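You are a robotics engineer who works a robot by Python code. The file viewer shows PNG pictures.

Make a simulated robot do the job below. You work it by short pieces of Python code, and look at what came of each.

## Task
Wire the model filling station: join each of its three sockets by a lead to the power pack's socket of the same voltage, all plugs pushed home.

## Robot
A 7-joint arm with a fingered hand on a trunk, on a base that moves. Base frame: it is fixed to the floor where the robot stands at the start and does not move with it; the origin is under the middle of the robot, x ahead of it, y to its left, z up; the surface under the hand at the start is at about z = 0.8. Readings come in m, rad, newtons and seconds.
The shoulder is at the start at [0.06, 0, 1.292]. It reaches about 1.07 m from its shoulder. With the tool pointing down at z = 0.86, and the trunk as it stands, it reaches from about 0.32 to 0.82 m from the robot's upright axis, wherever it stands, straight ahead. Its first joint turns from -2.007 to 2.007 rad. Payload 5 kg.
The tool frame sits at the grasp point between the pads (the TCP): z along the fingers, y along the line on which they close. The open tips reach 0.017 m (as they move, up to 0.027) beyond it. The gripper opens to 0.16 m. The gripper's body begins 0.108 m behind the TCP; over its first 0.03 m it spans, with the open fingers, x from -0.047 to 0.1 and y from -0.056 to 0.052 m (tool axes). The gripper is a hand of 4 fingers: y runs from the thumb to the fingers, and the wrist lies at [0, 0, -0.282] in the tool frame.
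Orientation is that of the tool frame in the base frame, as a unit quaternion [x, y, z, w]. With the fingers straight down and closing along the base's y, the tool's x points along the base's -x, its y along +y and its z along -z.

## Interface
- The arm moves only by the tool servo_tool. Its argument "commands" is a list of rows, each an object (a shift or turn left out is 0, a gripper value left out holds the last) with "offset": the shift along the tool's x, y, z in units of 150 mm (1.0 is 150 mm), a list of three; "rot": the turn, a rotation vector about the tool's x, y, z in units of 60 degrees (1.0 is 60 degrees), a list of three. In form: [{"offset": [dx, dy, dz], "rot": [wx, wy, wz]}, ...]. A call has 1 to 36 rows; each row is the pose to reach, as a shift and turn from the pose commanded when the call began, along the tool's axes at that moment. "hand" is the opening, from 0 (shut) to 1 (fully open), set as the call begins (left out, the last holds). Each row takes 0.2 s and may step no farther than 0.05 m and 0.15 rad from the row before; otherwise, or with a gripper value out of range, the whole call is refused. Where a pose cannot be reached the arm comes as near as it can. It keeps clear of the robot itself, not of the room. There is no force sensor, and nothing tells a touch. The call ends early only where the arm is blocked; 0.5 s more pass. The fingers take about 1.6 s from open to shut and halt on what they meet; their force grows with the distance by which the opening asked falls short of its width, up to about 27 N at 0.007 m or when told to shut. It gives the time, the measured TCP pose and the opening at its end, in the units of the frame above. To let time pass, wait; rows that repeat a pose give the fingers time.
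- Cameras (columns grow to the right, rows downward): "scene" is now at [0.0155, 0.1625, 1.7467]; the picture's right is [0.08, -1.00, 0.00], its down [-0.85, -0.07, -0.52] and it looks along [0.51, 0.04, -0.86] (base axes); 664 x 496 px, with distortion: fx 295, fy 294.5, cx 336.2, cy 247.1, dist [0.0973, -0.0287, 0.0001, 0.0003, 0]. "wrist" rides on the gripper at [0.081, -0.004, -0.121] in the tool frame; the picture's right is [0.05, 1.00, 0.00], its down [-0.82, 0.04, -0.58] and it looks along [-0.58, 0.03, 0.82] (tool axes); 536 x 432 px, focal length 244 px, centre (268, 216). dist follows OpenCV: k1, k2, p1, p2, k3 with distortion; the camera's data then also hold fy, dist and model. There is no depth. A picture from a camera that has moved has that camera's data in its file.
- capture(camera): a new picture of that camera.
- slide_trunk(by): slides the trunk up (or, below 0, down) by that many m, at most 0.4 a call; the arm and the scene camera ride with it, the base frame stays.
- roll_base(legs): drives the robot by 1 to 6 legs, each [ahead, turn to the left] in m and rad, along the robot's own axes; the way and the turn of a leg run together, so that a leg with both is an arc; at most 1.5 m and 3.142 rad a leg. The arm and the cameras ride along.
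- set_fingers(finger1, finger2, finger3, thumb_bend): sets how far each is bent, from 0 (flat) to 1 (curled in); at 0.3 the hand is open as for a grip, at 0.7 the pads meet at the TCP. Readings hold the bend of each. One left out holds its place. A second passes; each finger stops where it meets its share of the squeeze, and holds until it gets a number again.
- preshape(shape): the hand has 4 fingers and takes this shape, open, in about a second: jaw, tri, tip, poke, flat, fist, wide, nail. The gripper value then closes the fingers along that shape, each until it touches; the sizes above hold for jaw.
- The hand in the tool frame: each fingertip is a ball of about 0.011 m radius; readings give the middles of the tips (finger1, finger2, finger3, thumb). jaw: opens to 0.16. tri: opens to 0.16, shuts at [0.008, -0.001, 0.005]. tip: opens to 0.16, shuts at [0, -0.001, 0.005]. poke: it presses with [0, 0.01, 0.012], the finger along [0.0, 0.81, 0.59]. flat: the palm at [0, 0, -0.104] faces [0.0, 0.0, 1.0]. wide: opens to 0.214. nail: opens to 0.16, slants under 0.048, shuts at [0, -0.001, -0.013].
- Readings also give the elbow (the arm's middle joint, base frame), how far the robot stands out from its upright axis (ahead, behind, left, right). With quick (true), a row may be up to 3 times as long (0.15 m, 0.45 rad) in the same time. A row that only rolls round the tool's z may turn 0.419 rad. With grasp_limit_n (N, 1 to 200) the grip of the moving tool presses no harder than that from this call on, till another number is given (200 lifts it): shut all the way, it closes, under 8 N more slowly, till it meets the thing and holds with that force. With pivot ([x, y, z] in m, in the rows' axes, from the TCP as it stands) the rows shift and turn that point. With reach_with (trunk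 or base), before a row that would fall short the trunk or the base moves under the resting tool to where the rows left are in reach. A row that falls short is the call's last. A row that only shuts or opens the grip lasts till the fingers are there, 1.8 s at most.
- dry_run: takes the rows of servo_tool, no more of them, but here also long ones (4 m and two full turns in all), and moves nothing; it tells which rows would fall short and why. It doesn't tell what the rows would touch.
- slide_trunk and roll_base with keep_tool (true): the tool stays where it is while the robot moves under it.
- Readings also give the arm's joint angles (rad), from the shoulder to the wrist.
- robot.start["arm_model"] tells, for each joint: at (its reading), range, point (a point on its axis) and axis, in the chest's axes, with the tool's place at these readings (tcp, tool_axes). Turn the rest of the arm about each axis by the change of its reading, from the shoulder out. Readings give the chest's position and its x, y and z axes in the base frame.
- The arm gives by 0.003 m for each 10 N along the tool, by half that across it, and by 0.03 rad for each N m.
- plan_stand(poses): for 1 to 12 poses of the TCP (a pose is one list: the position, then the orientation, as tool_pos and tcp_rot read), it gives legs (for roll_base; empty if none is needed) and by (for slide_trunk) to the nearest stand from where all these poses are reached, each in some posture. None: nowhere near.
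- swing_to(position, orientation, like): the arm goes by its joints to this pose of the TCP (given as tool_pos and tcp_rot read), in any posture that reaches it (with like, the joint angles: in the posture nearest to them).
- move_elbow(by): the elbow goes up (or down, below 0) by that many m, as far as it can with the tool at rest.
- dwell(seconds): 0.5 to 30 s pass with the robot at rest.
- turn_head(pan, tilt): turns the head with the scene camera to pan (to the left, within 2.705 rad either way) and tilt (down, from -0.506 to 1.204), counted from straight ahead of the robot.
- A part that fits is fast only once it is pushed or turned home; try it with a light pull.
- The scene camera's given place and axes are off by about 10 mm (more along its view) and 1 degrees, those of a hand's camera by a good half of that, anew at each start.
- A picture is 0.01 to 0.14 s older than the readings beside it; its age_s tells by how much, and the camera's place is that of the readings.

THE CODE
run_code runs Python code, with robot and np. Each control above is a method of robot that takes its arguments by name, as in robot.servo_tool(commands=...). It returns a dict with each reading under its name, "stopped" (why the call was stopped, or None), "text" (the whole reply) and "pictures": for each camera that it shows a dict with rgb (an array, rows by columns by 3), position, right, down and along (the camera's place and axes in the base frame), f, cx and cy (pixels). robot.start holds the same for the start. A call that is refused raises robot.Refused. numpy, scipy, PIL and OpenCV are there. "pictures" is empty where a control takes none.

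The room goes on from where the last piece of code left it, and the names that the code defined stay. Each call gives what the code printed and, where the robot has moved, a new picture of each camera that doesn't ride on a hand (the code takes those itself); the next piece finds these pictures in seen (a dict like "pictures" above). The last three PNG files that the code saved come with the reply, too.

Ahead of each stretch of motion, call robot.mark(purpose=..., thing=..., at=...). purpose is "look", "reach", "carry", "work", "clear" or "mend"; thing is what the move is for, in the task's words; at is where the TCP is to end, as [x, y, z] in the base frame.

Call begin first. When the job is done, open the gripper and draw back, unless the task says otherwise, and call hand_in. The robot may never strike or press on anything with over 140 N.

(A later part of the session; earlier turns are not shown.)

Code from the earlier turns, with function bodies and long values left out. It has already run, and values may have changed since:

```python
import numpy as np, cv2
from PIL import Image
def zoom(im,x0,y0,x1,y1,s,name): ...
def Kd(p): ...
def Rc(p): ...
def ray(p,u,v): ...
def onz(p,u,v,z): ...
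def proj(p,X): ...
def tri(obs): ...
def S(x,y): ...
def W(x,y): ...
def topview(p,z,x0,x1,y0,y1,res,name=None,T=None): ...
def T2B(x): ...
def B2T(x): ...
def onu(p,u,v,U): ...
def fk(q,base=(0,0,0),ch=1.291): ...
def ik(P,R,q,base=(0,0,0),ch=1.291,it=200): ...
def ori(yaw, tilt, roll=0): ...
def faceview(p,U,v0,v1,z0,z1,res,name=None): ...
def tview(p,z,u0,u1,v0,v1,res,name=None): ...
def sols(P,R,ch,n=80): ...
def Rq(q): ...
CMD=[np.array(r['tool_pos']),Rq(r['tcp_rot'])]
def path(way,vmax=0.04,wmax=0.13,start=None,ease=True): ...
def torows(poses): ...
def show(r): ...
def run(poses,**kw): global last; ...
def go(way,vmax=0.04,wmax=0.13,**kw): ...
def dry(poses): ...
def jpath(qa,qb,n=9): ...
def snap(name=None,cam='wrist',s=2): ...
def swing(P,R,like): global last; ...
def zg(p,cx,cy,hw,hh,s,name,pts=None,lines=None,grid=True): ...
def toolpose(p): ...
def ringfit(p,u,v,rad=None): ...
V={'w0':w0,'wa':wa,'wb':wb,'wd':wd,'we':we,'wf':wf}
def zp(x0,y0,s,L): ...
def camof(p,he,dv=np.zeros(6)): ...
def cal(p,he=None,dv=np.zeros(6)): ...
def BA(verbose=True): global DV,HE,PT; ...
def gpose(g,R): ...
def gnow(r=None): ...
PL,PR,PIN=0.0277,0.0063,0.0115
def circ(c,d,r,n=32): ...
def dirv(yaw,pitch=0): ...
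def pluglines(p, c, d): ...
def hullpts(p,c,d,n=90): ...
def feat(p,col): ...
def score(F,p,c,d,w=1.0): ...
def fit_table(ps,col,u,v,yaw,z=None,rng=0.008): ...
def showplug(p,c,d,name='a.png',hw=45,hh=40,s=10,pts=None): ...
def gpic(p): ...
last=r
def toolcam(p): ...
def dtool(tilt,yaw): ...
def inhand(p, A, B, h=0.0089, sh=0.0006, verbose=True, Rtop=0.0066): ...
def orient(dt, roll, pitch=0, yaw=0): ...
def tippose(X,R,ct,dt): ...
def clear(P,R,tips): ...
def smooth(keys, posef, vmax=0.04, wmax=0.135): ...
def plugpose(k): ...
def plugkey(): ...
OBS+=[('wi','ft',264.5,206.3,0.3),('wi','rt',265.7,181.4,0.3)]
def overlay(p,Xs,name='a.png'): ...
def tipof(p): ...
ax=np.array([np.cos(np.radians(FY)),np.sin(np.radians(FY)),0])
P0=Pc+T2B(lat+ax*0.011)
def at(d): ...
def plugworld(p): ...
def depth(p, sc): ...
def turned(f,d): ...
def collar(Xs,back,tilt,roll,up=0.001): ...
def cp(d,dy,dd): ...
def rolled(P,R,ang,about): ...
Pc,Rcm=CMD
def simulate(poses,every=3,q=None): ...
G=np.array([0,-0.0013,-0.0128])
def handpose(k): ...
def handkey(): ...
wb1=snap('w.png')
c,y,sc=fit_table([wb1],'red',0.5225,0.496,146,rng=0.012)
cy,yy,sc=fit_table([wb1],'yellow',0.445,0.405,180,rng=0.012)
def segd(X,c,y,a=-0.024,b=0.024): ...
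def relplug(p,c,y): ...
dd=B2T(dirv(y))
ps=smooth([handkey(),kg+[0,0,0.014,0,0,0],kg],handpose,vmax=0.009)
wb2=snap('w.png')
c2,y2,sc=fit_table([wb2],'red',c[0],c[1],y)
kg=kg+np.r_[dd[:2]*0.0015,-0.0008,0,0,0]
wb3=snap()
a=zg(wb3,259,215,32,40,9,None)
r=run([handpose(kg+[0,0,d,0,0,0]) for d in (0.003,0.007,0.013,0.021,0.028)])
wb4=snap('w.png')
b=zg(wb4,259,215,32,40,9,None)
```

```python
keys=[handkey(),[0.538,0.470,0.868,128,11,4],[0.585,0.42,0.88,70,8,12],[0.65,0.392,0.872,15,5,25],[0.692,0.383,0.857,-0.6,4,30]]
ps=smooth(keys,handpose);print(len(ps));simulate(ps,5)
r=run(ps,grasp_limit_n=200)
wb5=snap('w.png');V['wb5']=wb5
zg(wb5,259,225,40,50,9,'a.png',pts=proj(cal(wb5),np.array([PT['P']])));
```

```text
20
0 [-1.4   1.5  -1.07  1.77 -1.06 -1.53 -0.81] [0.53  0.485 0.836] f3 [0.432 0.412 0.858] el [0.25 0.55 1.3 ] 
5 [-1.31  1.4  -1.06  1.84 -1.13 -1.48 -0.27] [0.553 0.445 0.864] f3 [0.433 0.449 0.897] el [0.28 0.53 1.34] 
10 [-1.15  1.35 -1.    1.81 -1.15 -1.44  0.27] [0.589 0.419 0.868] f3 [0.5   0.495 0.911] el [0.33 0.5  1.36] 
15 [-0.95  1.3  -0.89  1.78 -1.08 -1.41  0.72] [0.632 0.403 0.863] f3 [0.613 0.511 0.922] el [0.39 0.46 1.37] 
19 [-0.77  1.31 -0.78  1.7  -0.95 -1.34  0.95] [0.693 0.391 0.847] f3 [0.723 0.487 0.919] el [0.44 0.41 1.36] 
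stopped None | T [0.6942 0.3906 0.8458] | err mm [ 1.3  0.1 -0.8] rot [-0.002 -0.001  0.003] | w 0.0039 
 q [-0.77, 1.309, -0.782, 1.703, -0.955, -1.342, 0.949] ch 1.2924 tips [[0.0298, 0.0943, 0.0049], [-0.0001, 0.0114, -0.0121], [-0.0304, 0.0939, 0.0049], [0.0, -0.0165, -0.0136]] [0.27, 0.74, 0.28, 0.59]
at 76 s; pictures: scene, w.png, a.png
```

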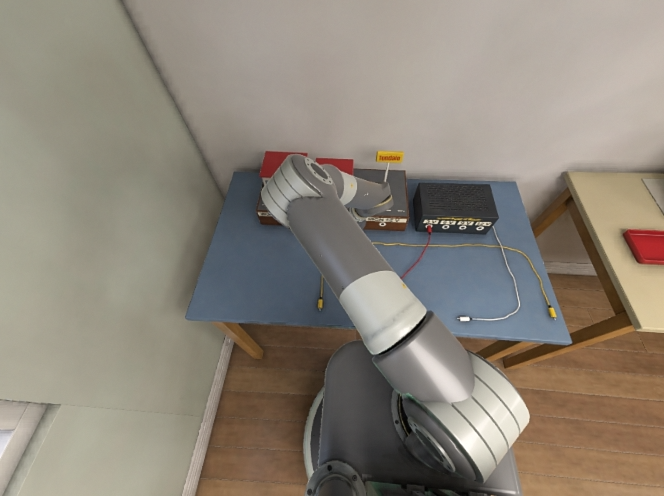

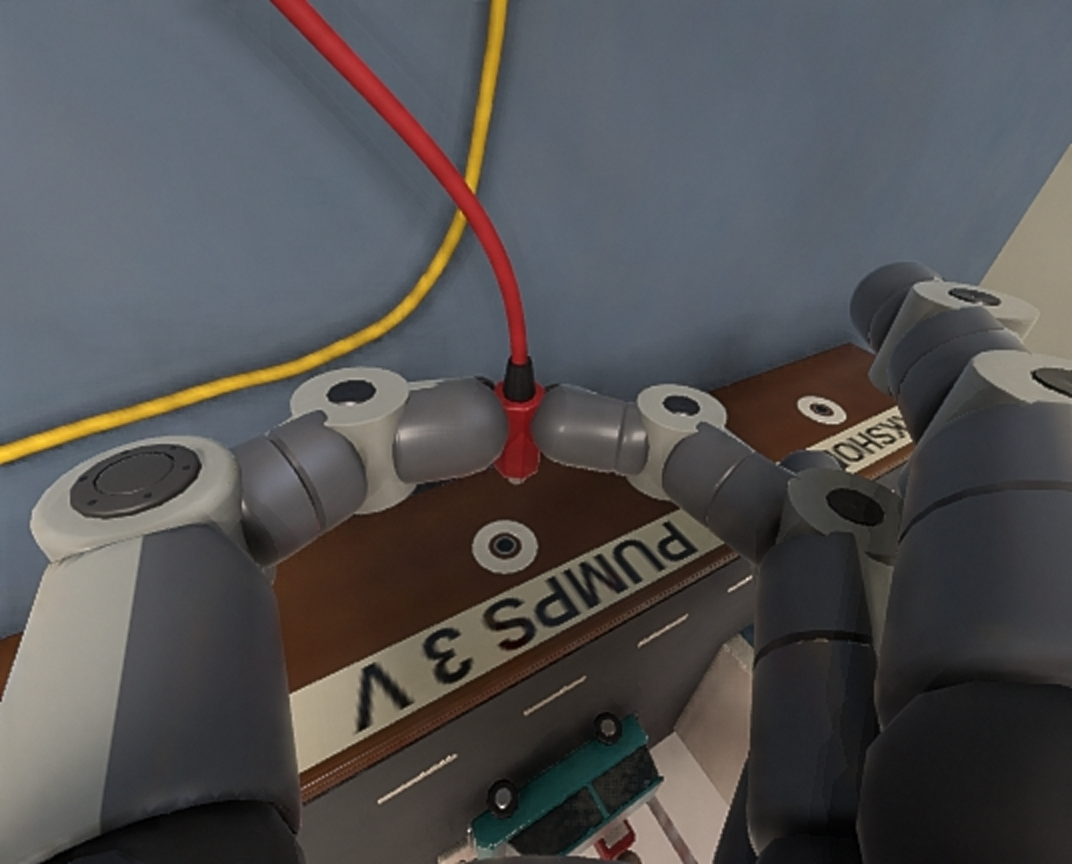

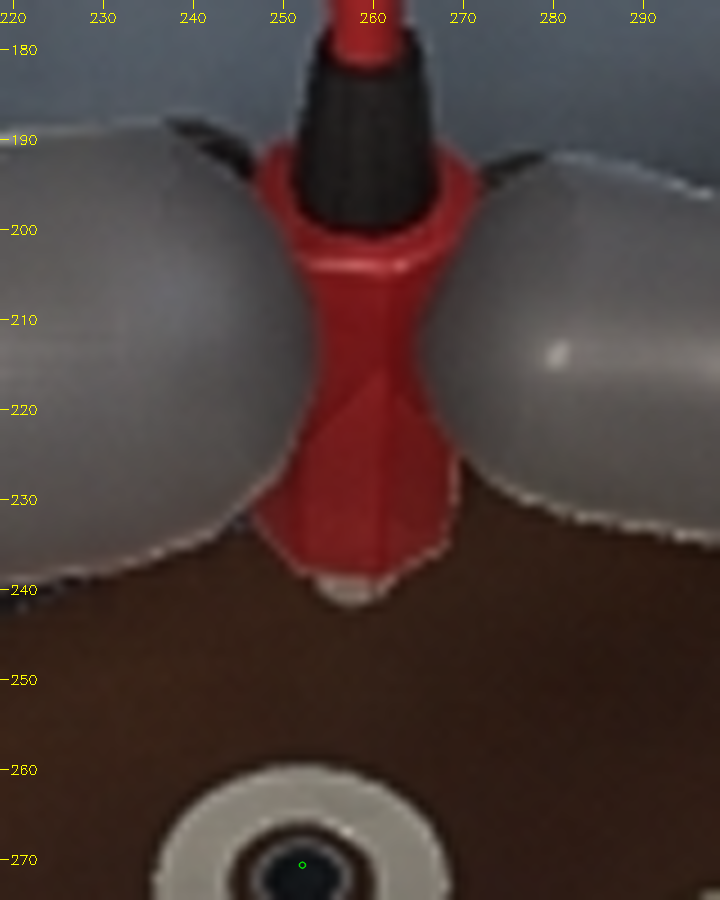

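```python
for vn,n,u,v,rad in [('wb5','P',252.2,272.3,21),('wb5','W',410.5,204.5,16)]:
    c_,e=ringfit(V[vn],u,v,rad);print(vn,n,c_,e);OBS.append((vn,n,c_[0],c_[1],0.25))
OBS.append(('wa','W',70.23,163.82,0.3))
OBS.append(('wu','3',260.86,251.56,0.25))
BA()
ct,dt=inhand(wb5,(259.2,204.3),(258.0,238.8),h=0.0088)
Xs=B2T(PT['P']);o=[x for x in OBS if x[:2]==('wb5','P')][0];Xs=onu(cal(wb5),o[2],o[3],Xs[0]);print(Xs)
R3=orient(dt,38,0)
clear(*tippose(Xs+ax*0.01,R3,ct,dt),last['fingertips'])
ps=path([tippose(Xs-ax*0.009,R3,ct,dt)],vmax=0.012,wmax=0.08);simulate(ps,10)
r=run(ps)
wb6=snap('w.png');V['wb6']=wb6
overlay(wb6,Xs)
```

```text
wb5 P [251.8168 270.9525] [23.3 37.3]
wb5 W [410.4555 204.6658] [12.1 25.9]
sil wf 3 [-0.1  0.   0.2  0.1 -0.1 -0.1  0.   0.2]
sil wf 1 [ 0.1 -0.2 -0.5 -0.5 -0.7 -0.7 -0.6]
sil wt 3 [ 0.1  0.  -0.2 -0.3 -0.2 -0.2 -0.4 -0.5]
sil wt 1 [ 0.9  0.4  0.  -0.2 -0.4 -0.7 -0.7 -0.8]
cost 14.681512250338379 HE [-0.0089  0.0024  0.0046  0.0004  0.0072  0.0056] sd [0.0006 0.0004 0.0006 0.0018 0.0019 0.0016] r [0.0104 0.0128]
12 [ 0.7559 -0.1535  0.8413] [0.0012 0.0008 0.0014]
3 [0.7578 0.026  0.8412] [0.0007 0.0006 0.0007]
6 [ 0.7568 -0.0335  0.8417] [0.001  0.0005 0.0008]
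9 [ 0.7565 -0.0935  0.8414] [0.0013 0.0008 0.0017]
P [0.7601 0.3854 0.8405] [0.0009 0.0008 0.0008]
S [0.7593 0.196  0.8406] [0.0007 0.0007 0.0007]
W [0.7624 0.5744 0.8412] [0.0011 0.0032 0.0014]
ft [0.5134 0.1279 0.8108] [0.0005 0.0003 0.0006]
rt [0.5412 0.1282 0.8108] [0.0004 0.0003 0.0007]
c [-0.0075 -0.0012 -0.0025] tilt,yaw [10.3261  0.1295] tip [-0.031  -0.0011  0.0017] front ahead of balls 0.02303450344790961
[0.7601 0.3853 0.8405]
  f3 [0.7711 0.462  0.8964]
  f1 [0.712  0.4697 0.8883]
  palm [0.7649 0.2738 0.894 ]
  thk [0.7361 0.3427 0.8209]
  thk2 [0.7302 0.3002 0.825 ]
  cam [0.6214 0.3219 0.8933]
0 [-0.75  1.31 -0.76  1.7  -0.92 -1.34  0.92] [0.698 0.39  0.845] f3 [0.728 0.485 0.92 ] el [0.44 0.41 1.36] 
3 [-0.66  1.34 -0.7   1.68 -0.77 -1.38  0.82] [0.72  0.389 0.838] f3 [0.749 0.473 0.926] el [0.46 0.38 1.35] 
stopped None | T [0.7207 0.3898 0.8385] | err mm [0.4 0.8 0.3] rot [-0.004 -0.    -0.003] | w 0.004 
 q [-0.67, 1.333, -0.705, 1.686, -0.773, -1.379, 0.827] ch 1.2896 tips [[0.0298, 0.0943, 0.0049], [0.0001, 0.0121, -0.0106], [-0.0304, 0.0939, 0.0049], [0.0, -0.0165, -0.0136]] [0.27, 0.74, 0.28, 0.59]
tip [0.7512 0.385  0.8388] socket [0.7601 0.3853 0.8405] diff mm [8.9 0.2 1.6]
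at 77 s; pictures: scene, w.png, a.png
```

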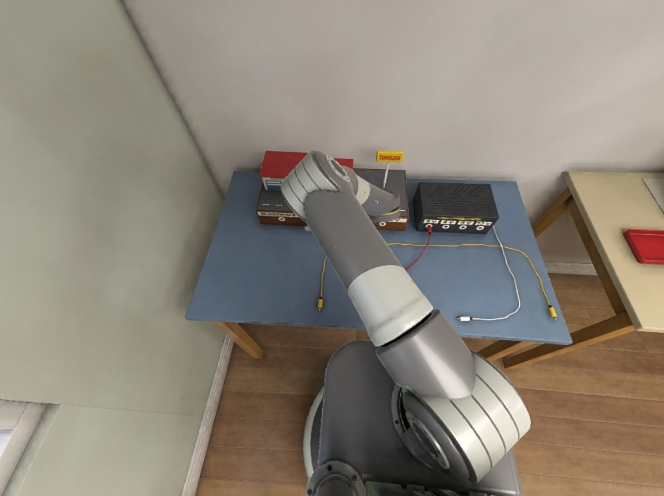

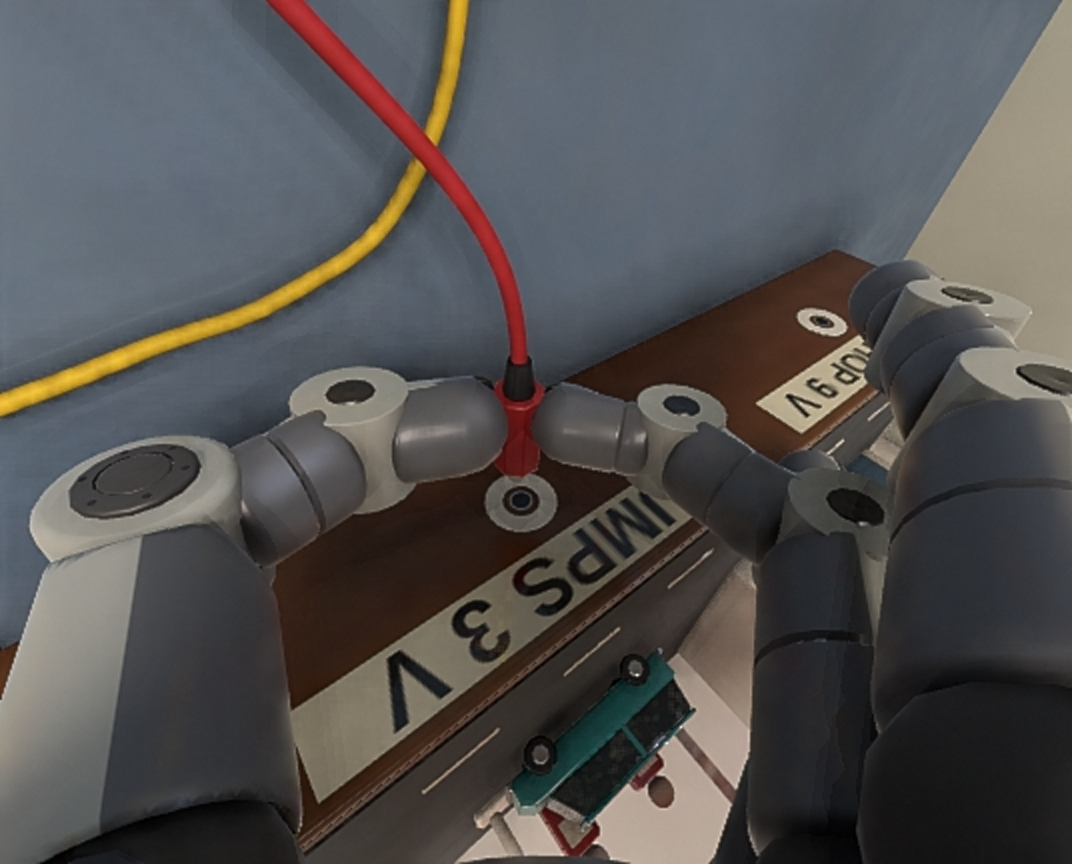

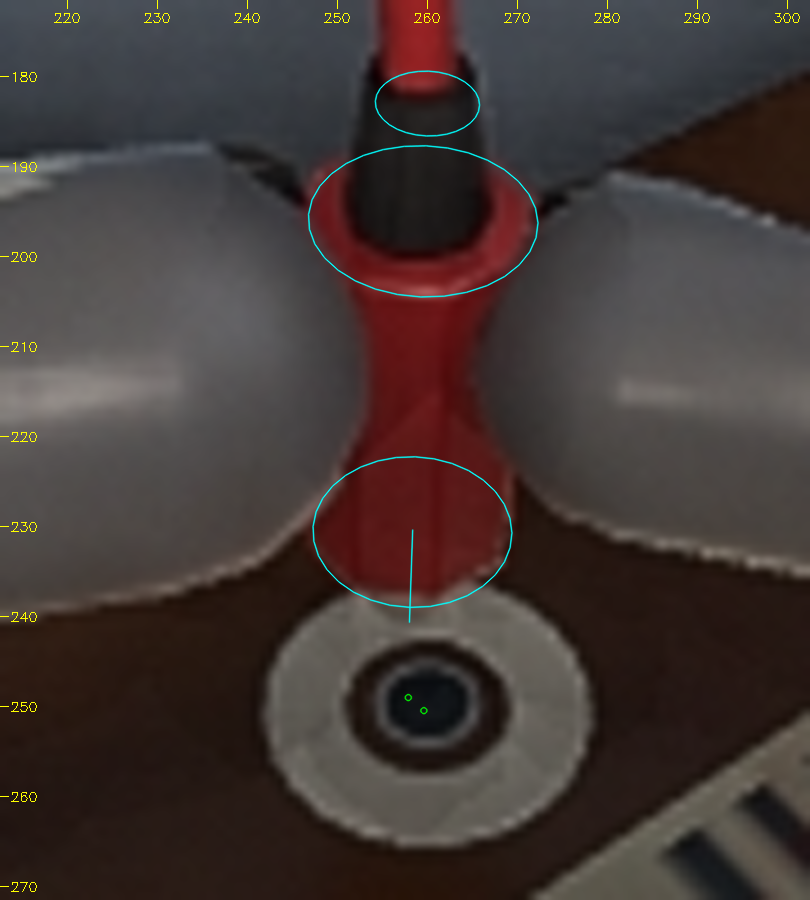

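```python
ct,dt=inhand(wb6,(259.0,204.0),(258.0,237.8),h=0.0088);plugworld(wb6)
def aim(p,sc,U):
    global Xs,P0,Rcm
    Xs=onu(cal(p),sc[0],sc[1],U);df=Xs-tipof(p);print('socket',Xs,'off',np.round(df*1000,1))
    Pc,Rcm=CMD
    P0=Pc+T2B(df)
aim(wb6,(260.0,250.0),0.7601)
robot.mark(purpose='work',thing='push the red plug home in the PUMPS socket',at=at(0.01)[0].tolist())
r=run([at(d) for d in (-0.005,-0.001,0.002,0.005,0.008,0.010)]);print(r['chest axes'])
wb7=snap('w.png');V['wb7']=wb7
overlay(wb7,Xs)
```

```text
c [-0.0077 -0.0013 -0.0016] tilt,yaw [11.1937  0.3085] tip [-0.0311 -0.0012  0.003 ] front ahead of balls 0.023474067288373767
plug yaw,pitch -0.1 -0.7
socket [0.7601 0.3857 0.8404] off [ 8.6 -0.1  2.5]
stopped None | T [0.7361 0.3889 0.84  ] | err mm [-2.8  0.1 -0.7] rot [-0.006  0.003  0.001] | w 0.0038 
 q [-0.651, 1.342, -0.709, 1.632, -0.805, -1.37, 0.862] ch 1.2896 tips [[0.0298, 0.0943, 0.0049], [0.0001, 0.0121, -0.0106], [-0.0294, 0.0952, 0.0033], [0.0, -0.0165, -0.0136]] [0.27, 0.74, 0.27, 0.59]
[[0.9601, 0.2796, 0.0002], [-0.2796, 0.9601, -0.0002], [-0.0003, 0.0002, 1.0]]
tip [0.7665 0.3859 0.841 ] socket [0.7601 0.3857 0.8404] diff mm [-6.4 -0.1 -0.7]
at 79 s; pictures: scene, w.png, a.png
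```

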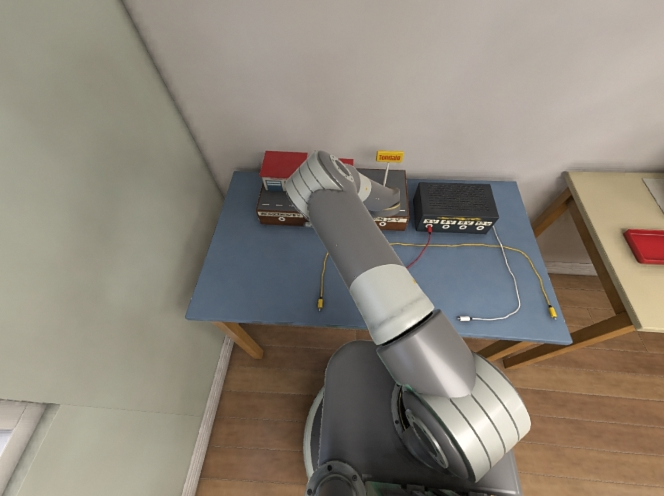

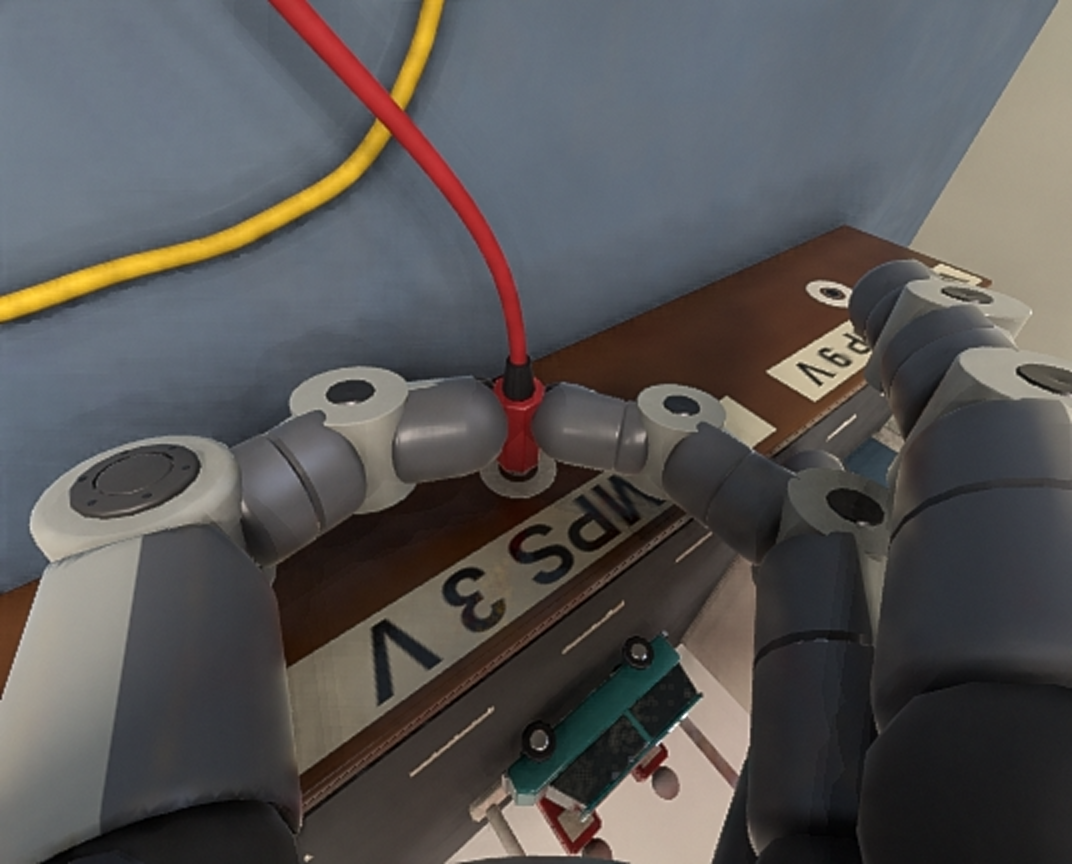

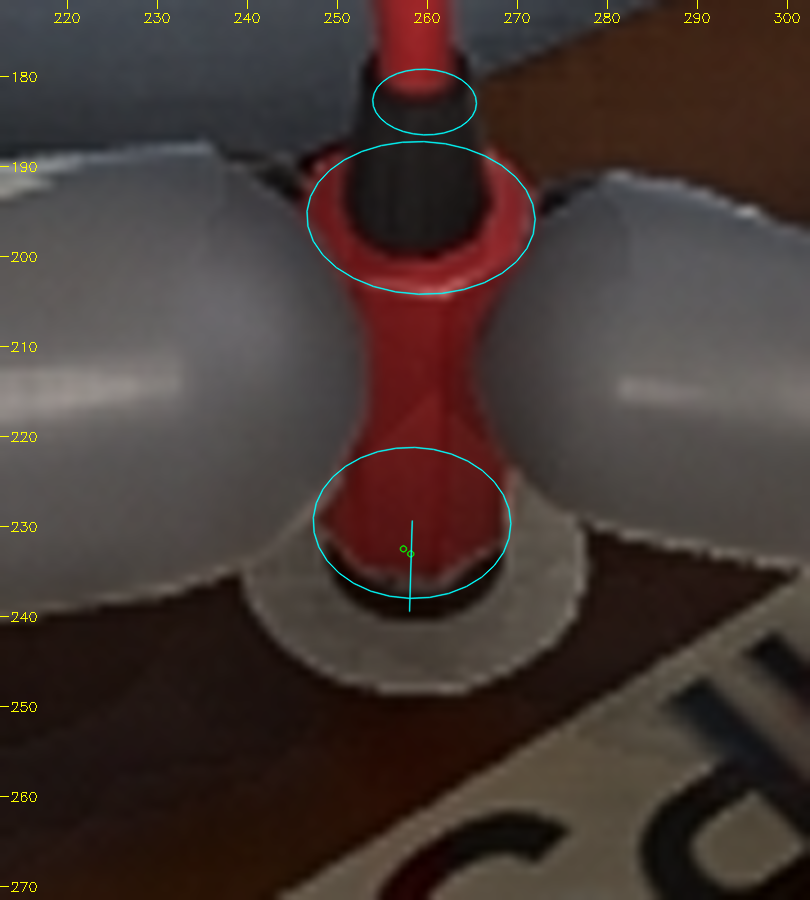

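```python
ct,dt=inhand(wb7,(258.8,204.2),(258.0,236.0),h=0.0088);plugworld(wb7);depth(wb7,(258.6,232.8))
def dnv(R):
    d=np.cross(R[:,1],T2B(ax));return d*np.sign(-d[2])/np.linalg.norm(d)
P0=P0+dnv(Rcm)*0.001
r=run([at(d) for d in (0.012,0.015,0.0175,0.019)]);print(r['chest axes'])
wb8=snap();V['wb8']=wb8
zg(wb8,259,220,32,40,11,'a.png');
```

```text
c [-0.0071 -0.0014 -0.0012] tilt,yaw [14.2935  0.4332] tip [-0.0302 -0.0012  0.0047] front ahead of balls 0.023514087654096075
plug yaw,pitch 2.1 -3.0
gap mm 5.7 miss [-0.  -0.3 -0. ]
stopped None | T [0.7419 0.3893 0.8393] | err mm [-6.  -0.  -0.6] rot [-0.006  0.004  0.003] | w 0.0034 
 q [-0.642, 1.351, -0.709, 1.606, -0.817, -1.367, 0.878] ch 1.2897 tips [[0.0298, 0.0943, 0.0049], [0.0001, 0.0121, -0.0106], [-0.0294, 0.0952, 0.0033], [0.0, -0.0165, -0.0136]] [0.27, 0.74, 0.27, 0.59]
[[0.9602, 0.2794, 0.0006], [-0.2794, 0.9602, -0.0002], [-0.0006, 0.0, 1.0]]
at 80 s; pictures: scene, a.png
```

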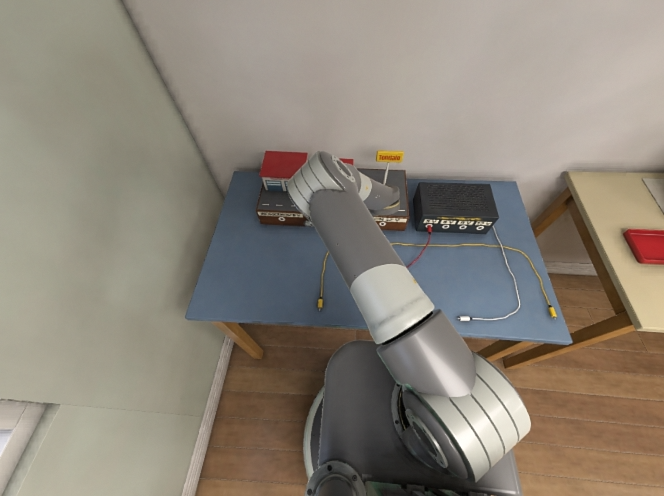

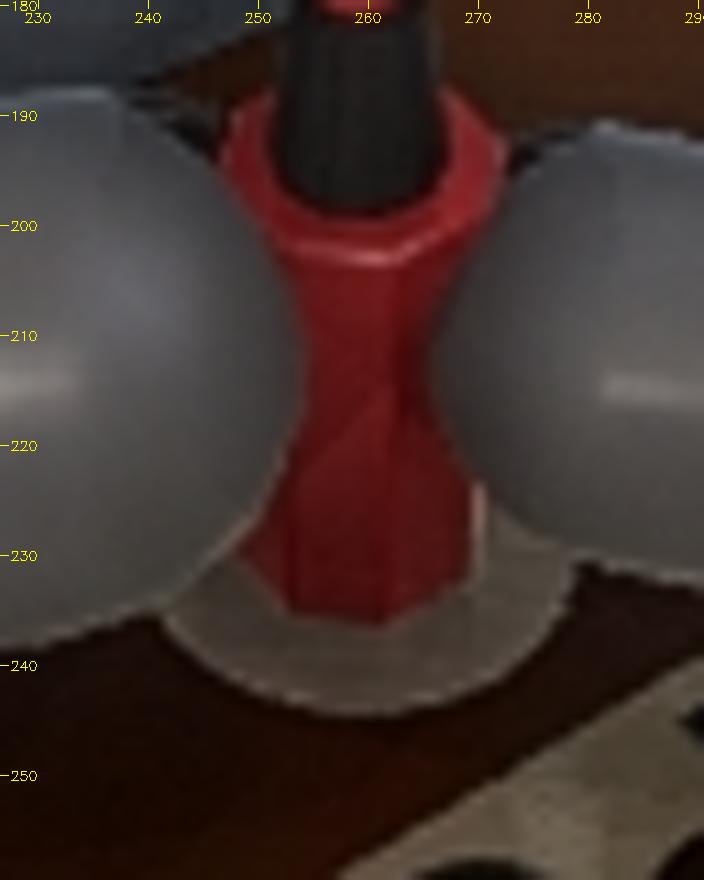

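```python
r=run([at(d) for d in (0.0205,0.0215)]);print(r['chest axes'])
wb9=snap();V['wb9']=wb9
def gain(a,g=2.0): return np.clip(a.astype('f4')*g,0,255).astype('u1')
Image.fromarray(gain(np.hstack([zg(wb8,259,222,25,28,13,None),zg(wb9,259,222,25,28,13,None)]))).save('a.png')
```

```text
stopped None | T [0.7433 0.389  0.8375] | err mm [-7.1 -0.3 -2.4] rot [-0.006  0.003  0.002] | w 0.0034 
 q [-0.639, 1.353, -0.707, 1.597, -0.819, -1.365, 0.88] ch 1.2897 tips [[0.0298, 0.0943, 0.0049], [0.0001, 0.0121, -0.0106], [-0.0294, 0.0952, 0.0033], [0.0, -0.0165, -0.0136]] [0.27, 0.74, 0.27, 0.59]
[[0.9602, 0.2795, 0.0009], [-0.2795, 0.9602, -0.0003], [-0.0009, 0.0, 1.0]]
at 81 s; pictures: scene, a.png
```

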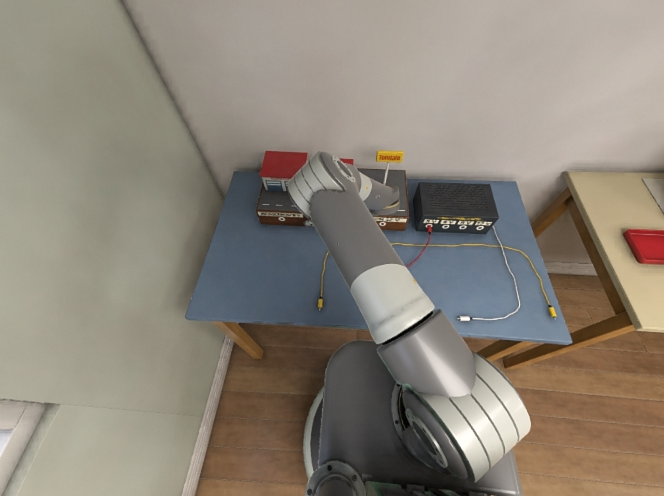

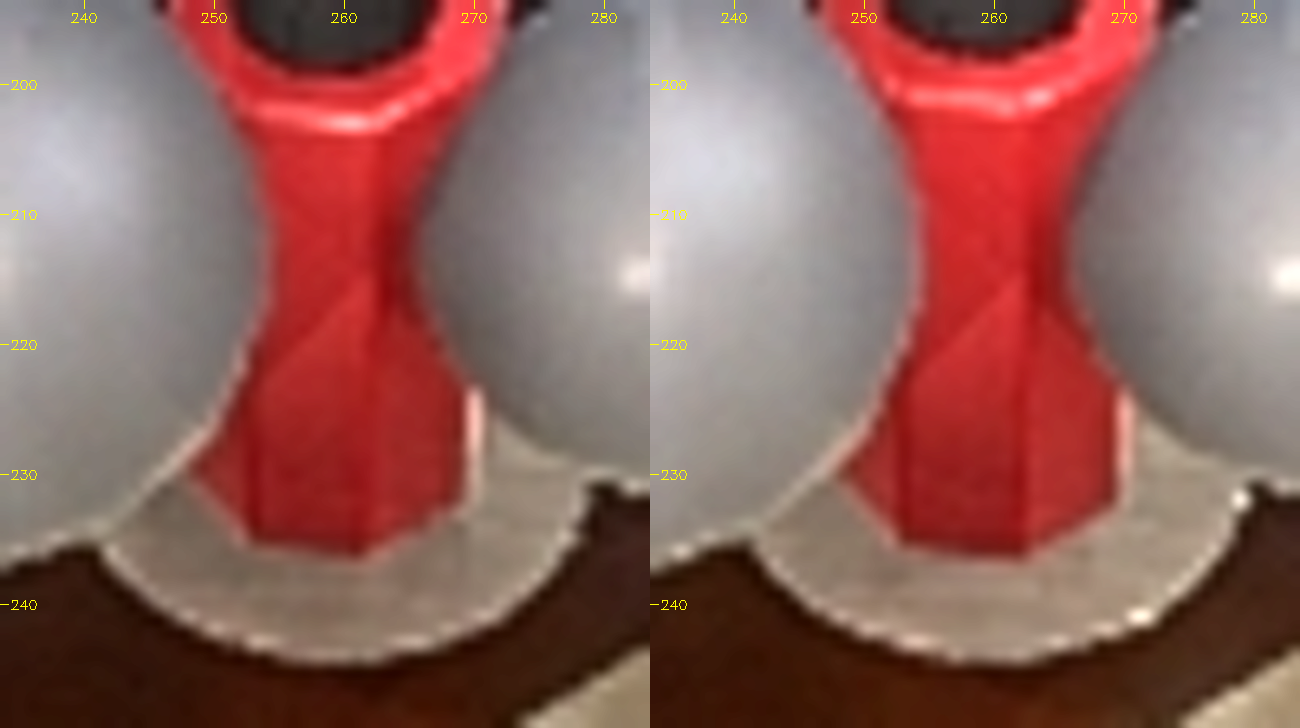

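```python
robot.mark(purpose='work',thing='light pull on the red plug in the PUMPS socket',at=at(0.0105)[0].tolist())
r=run([at(d) for d in (0.016,0.0125,0.0105)]);print(r['chest axes'])
wb10=snap()
Image.fromarray(gain(np.hstack([zg(wb9,259,222,25,28,13,None),zg(wb10,259,222,25,28,13,None)]))).save('a.png')
```

```text
stopped None | T [0.7423 0.3906 0.8398] | err mm [ 2.9  1.1 -0.1] rot [ 0.004 -0.    -0.001] | w 0.0021 
 q [-0.637, 1.346, -0.7, 1.614, -0.808, -1.367, 0.864] ch 1.29 tips [[0.0298, 0.0943, 0.0049], [0.0001, 0.0121, -0.0106], [-0.0294, 0.0952, 0.0033], [0.0, -0.0165, -0.0136]] [0.27, 0.74, 0.27, 0.59]
[[0.9603, 0.2789, -0.0008], [-0.2789, 0.9603, -0.0003], [0.0007, 0.0005, 1.0]]
at 82 s; pictures: scene, a.png
```

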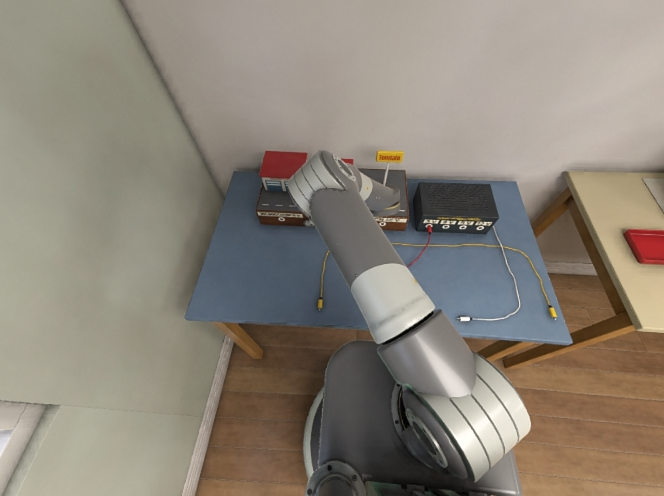

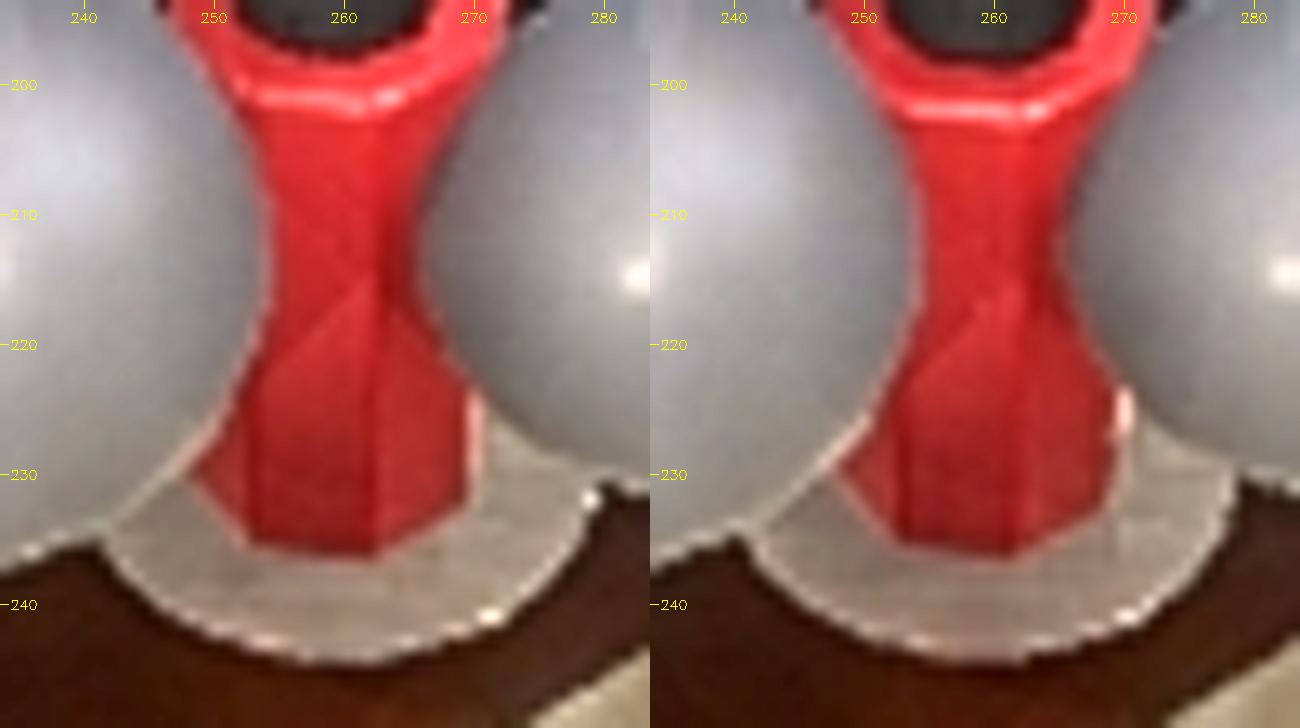

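```python
def exitkeys():
    k0=handkey();zt=B2T(CMD[1][:,2]);up=-B2T(dnv(CMD[1]))
    return [k0,np.r_[k0[:3]+up*0.012-ax*0.008,k0[3:]],np.r_[k0[:3]+up*0.035-ax*0.04+[0,0,0.01],k0[3]+2,k0[4],k0[5]-3]]
def pregrasp(c,y,tilt=12,roll=1.5,h=0.042):
    dd=B2T(dirv(y));return np.array([*(c-dd*0.007)[:2],c[2]+h,y,tilt,roll])
keys=exitkeys()+[[0.60,0.385,0.915,55,12,16],[0.50,0.398,0.895,135,12,5],pregrasp(cy,yy%360)]
ps=smooth(keys,handpose);print(len(ps));q1=simulate(ps,4)
keys2=[pregrasp(cy,yy%360),[0.465,0.42,0.87,160,11,4],[0.53,0.50,0.885,90,11,12],[0.63,0.56,0.875,22,11,29],[0.69,0.573,0.857,-0.6,11,38],[0.74,0.575,0.85,0,11,38]]
simulate(smooth(keys2,handpose),5,q1);
robot.mark(purpose='reach',thing='left plug of the yellow lead',at=T2B([0.452,0.4015,0.8]).tolist())
r=run([tuple(CMD)]+ps,hand=0.024/0.16)
wc1=snap('w.png');V['wc1']=wc1
c,y,sc=fit_table([wc1],'yellow',cy[0],cy[1],yy,rng=0.012);print(c,y,sc,gnow())
showplug(wc1,T2B(c),dirv(y),'a.png',50,45,8);
```

```text
27
0 [-0.65  1.3  -0.71  1.69 -0.81 -1.39  0.84] [0.727 0.379 0.854] f3 [0.755 0.463 0.941] el [0.46 0.38 1.36] 
4 [-0.9   1.21 -0.9   1.89 -1.   -1.43  0.64] [0.643 0.377 0.897] f3 [0.63  0.481 0.963] el [0.4  0.44 1.4 ] 
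8 [-1.05  1.25 -1.    1.9  -1.1  -1.48  0.33] [0.603 0.389 0.903] f3 [0.535 0.479 0.955] el [0.36 0.48 1.39] 
12 [-1.19  1.3  -1.07  1.95 -1.13 -1.53 -0.08] [0.561 0.394 0.9  ] f3 [0.453 0.439 0.942] el [0.32 0.51 1.38] 
16 [-1.32  1.36 -1.11  2.   -1.11 -1.57 -0.53] [0.524 0.397 0.892] f3 [0.405 0.381 0.926] el [0.28 0.53 1.35] 
20 [-1.44  1.44 -1.14  2.04 -1.08 -1.61 -0.98] [0.491 0.398 0.88 ] f3 [0.395 0.324 0.907] el [0.24 0.55 1.33] 
24 [-1.55  1.55 -1.14  2.05 -1.   -1.63 -1.43] [0.462 0.4   0.848] f3 [0.416 0.287 0.87 ] el [0.19 0.56 1.28] 
26 [-1.59  1.6  -1.13  2.04 -0.97 -1.63 -1.59] [0.452 0.4   0.833] f3 [0.428 0.28  0.854] el [0.18 0.56 1.26] 
0 [-1.59  1.58 -1.13  2.05 -0.99 -1.63 -1.52] [0.454 0.403 0.839] f3 [0.421 0.285 0.861] el [0.18 0.56 1.27] 
5 [-1.51  1.44 -1.11  1.98 -1.1  -1.56 -0.84] [0.476 0.442 0.865] f3 [0.379 0.37  0.895] el [0.21 0.55 1.32] 
10 [-1.39  1.36 -1.04  1.85 -1.15 -1.5  -0.18] [0.513 0.489 0.872] f3 [0.395 0.493 0.911] el [0.25 0.54 1.35] 
15 [-1.25  1.3  -0.94  1.74 -1.13 -1.43  0.42] [0.558 0.529 0.872] f3 [0.471 0.601 0.924] el [0.3  0.52 1.37] 
20 [-1.11  1.28 -0.81  1.68 -0.99 -1.3   0.83] [0.618 0.563 0.866] f3 [0.596 0.663 0.936] el [0.34 0.49 1.38] 
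25 [-0.94  1.36 -0.69  1.5  -0.78 -1.13  1.04] [0.725 0.583 0.843] f3 [0.753 0.667 0.931] el [0.39 0.46 1.34] 
26 [-0.91  1.39 -0.7   1.43 -0.81 -1.13  1.07] [0.742 0.584 0.841] f3 [0.77  0.668 0.929] el [0.4  0.45 1.33] 
stopped None | T [0.4517 0.4    0.8319] | err mm [-0.5  0.1 -1.3] rot [-0.001 -0.002 -0.001] | w 0.0249 
 q [-1.595, 1.634, -1.136, 2.039, -0.939, -1.658, -1.58] ch 1.2953 tips [[0.0299, 0.124, -0.0142], [0.0001, 0.023, -0.0125], [-0.0302, 0.1233, -0.0145], [0.0004, -0.0249, -0.0143]] [0.02, 0.69, 0.02, 0.54]
[0.4475 0.4058 0.8037] 179.89133175520567 54.755279541015625 [0.4543 0.4017 0.8444]
at 89 s; pictures: scene, w.png, a.png
```

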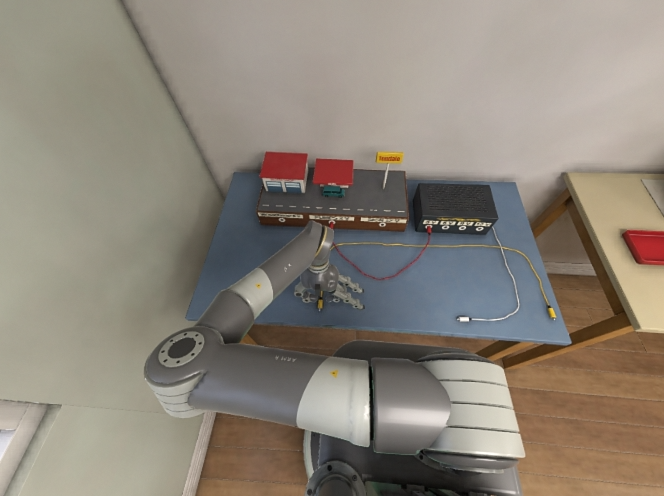

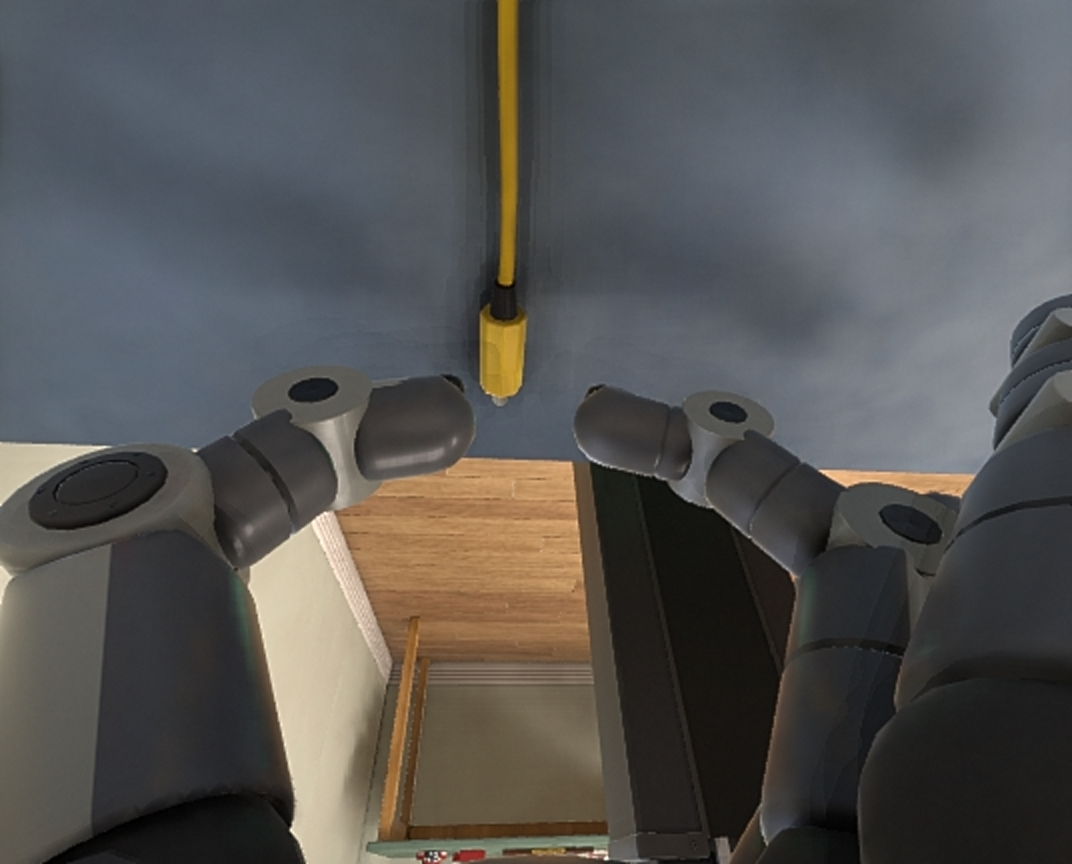

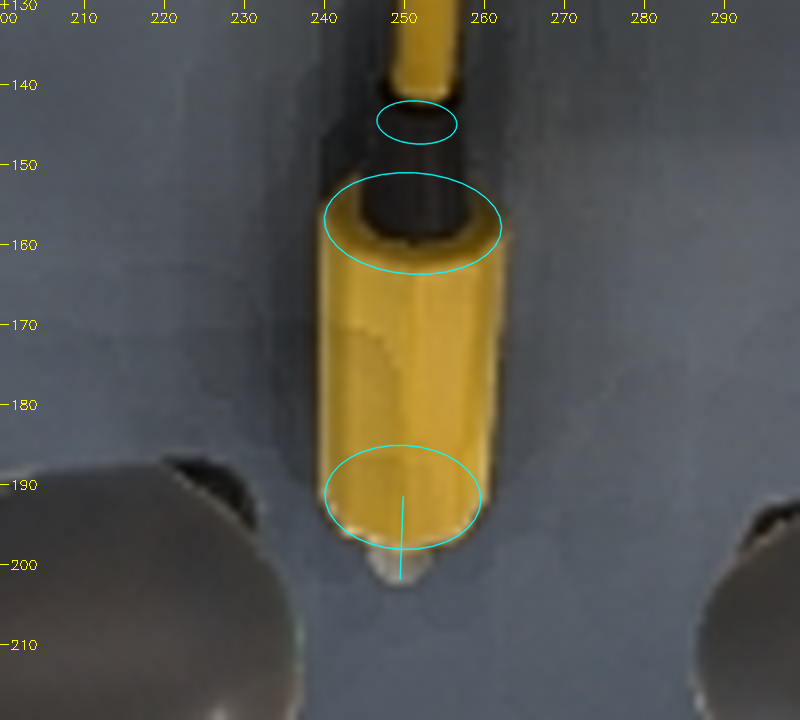

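```python
def descend(c,y,col,tilt=13,roll=1.5,back=0.0063,z=0.8107):
    global kg,dd,c2,y2
    dd=B2T(dirv(y));k0=handkey();y=k0[3]+(y-k0[3]+180)%360-180
    kg=np.array([*(c-dd*back)[:2],z,y,tilt,roll])
    r=run(smooth([k0,kg+[0,0,0.016,0,0,0],kg],handpose,vmax=0.009));print(r['chest axes'])
    p=snap('w.png');c2,y2,sc=fit_table([p],col,c[0],c[1],y,rng=0.004);print(c2,y2,sc,gnow());relplug(p,c2,y2)
    showplug(p,T2B(c2),dirv(y2),'a.png',50,45,8);return p
wc2=descend(c,y,'yellow')
```

```text
stopped None | T [0.4508 0.4029 0.7996] | err mm [-0.1 -1.3  1.3] rot [-0.004 -0.001  0.006] | w 0.0253 
 q [-1.571, 1.674, -1.089, 1.979, -0.915, -1.632, -1.552] ch 1.2936 tips [[0.0299, 0.124, -0.0142], [0.0001, 0.023, -0.0125], [-0.0302, 0.1233, -0.0145], [0.0004, -0.0249, -0.0143]] [0.02, 0.69, 0.02, 0.54]
[[0.9602, 0.2794, 0.0001], [-0.2794, 0.9602, -0.0002], [-0.0001, 0.0002, 1.0]]
[0.4486 0.4052 0.8037] -180.4691891716624 47.90288543701172 [0.4537 0.4046 0.812 ]
front ahead of balls 19.8 to the finger side -0.3 h 7.1
at 90 s; pictures: scene, w.png, a.png
```

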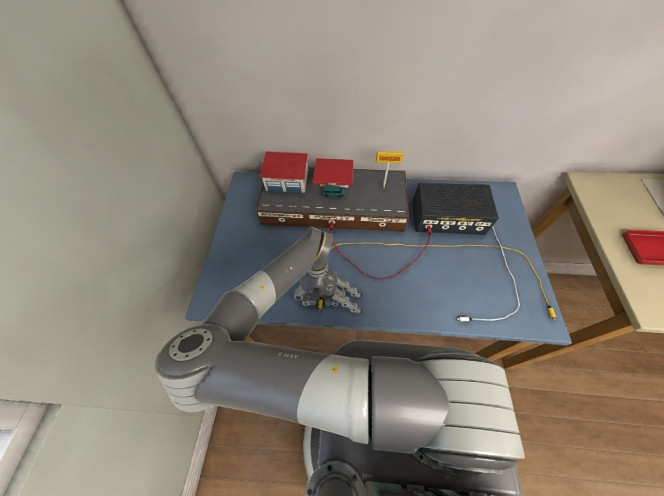

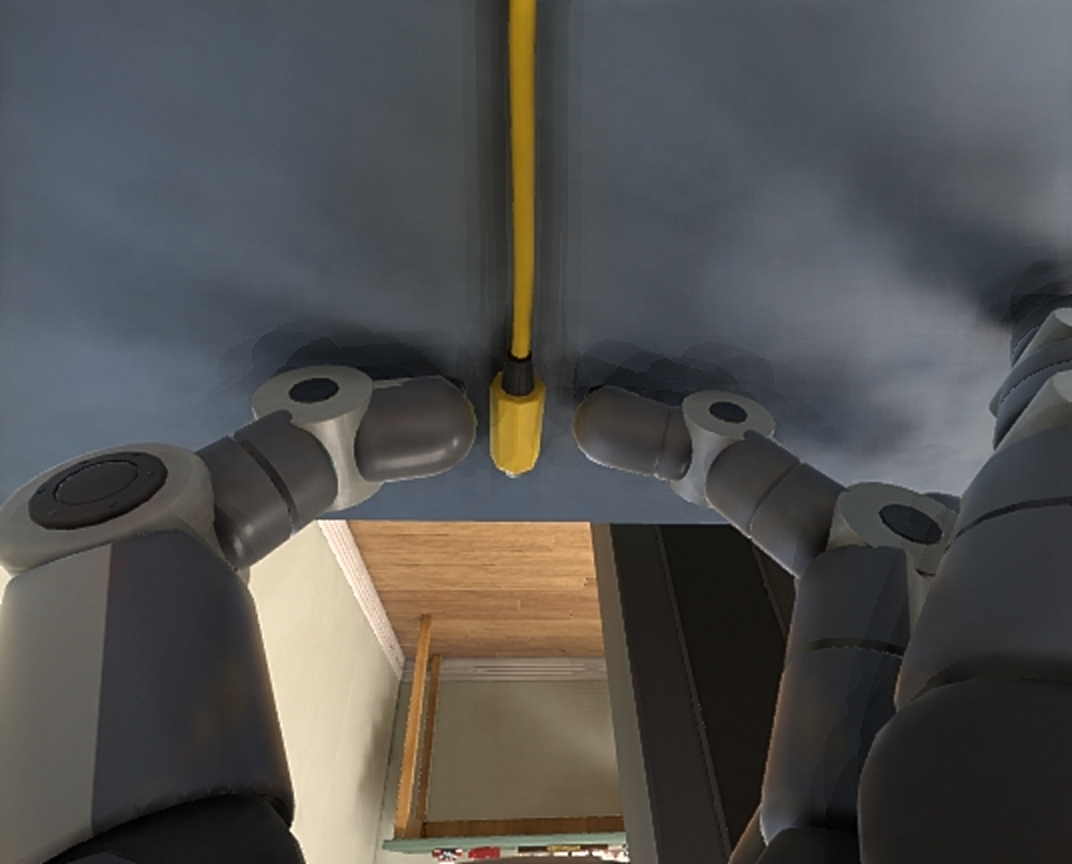

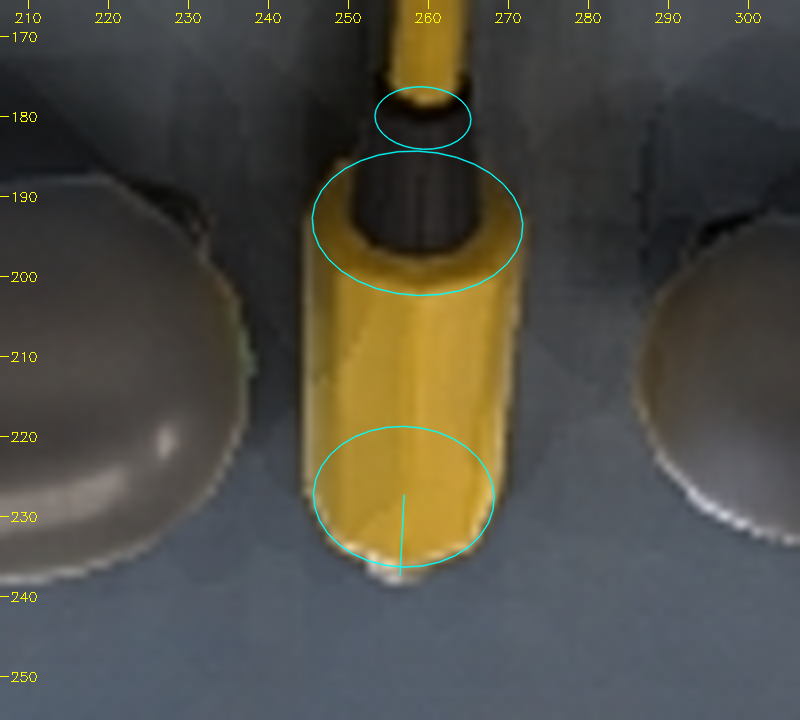

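```python
def griplift(adj,thing,to):
    global kg
    kg=kg+np.r_[dd[:2]*adj,-0.0006,0,0,0]
    r=run([handpose(kg)]*5,hand=0.0,grasp_limit_n=10)
    p=snap();a=zg(p,259,215,32,40,9,None)
    robot.mark(purpose='carry',thing=thing,at=T2B(to).tolist())
    r=run([handpose(kg+[0,0,d,0,0,0]) for d in (0.003,0.007,0.013,0.021,0.028)])
    p=snap('w.png');b=zg(p,259,215,32,40,9,None)
    Image.fromarray(np.hstack([a,b])).save('a.png');return p
wc3=griplift(-0.001,'left plug of the yellow lead, to the WORKSHOP 9 V socket',[0.742,0.58,0.84])
```

```text
stopped None | T [0.4533 0.4049 0.8   ] | err mm [1.4 0.7 2.3] rot [-0.009 -0.005  0.001] | w 0.0087 
 q [-1.574, 1.676, -1.091, 1.976, -0.92, -1.627, -1.545] ch 1.2936 tips [[0.0291, 0.1218, -0.0122], [-0.0005, 0.0121, -0.0128], [-0.0303, 0.1167, -0.0073], [-0.0002, -0.0194, -0.0148]] [0.04, 0.74, 0.09, 0.57]
stopped None | T [0.4517 0.4036 0.8262] | err mm [-0.1 -0.6  0.5] rot [-0.003 -0.003  0.004] | w 0.0071 
 q [-1.585, 1.63, -1.133, 2.019, -0.946, -1.665, -1.543] ch 1.2907 tips [[0.0299, 0.0989, 0.0033], [-0.0002, 0.0116, -0.012], [-0.0302, 0.0937, 0.0049], [0.0001, -0.0177, -0.0139]] [0.23, 0.74, 0.27, 0.58]
at 93 s; pictures: scene, w.png, a.png
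```

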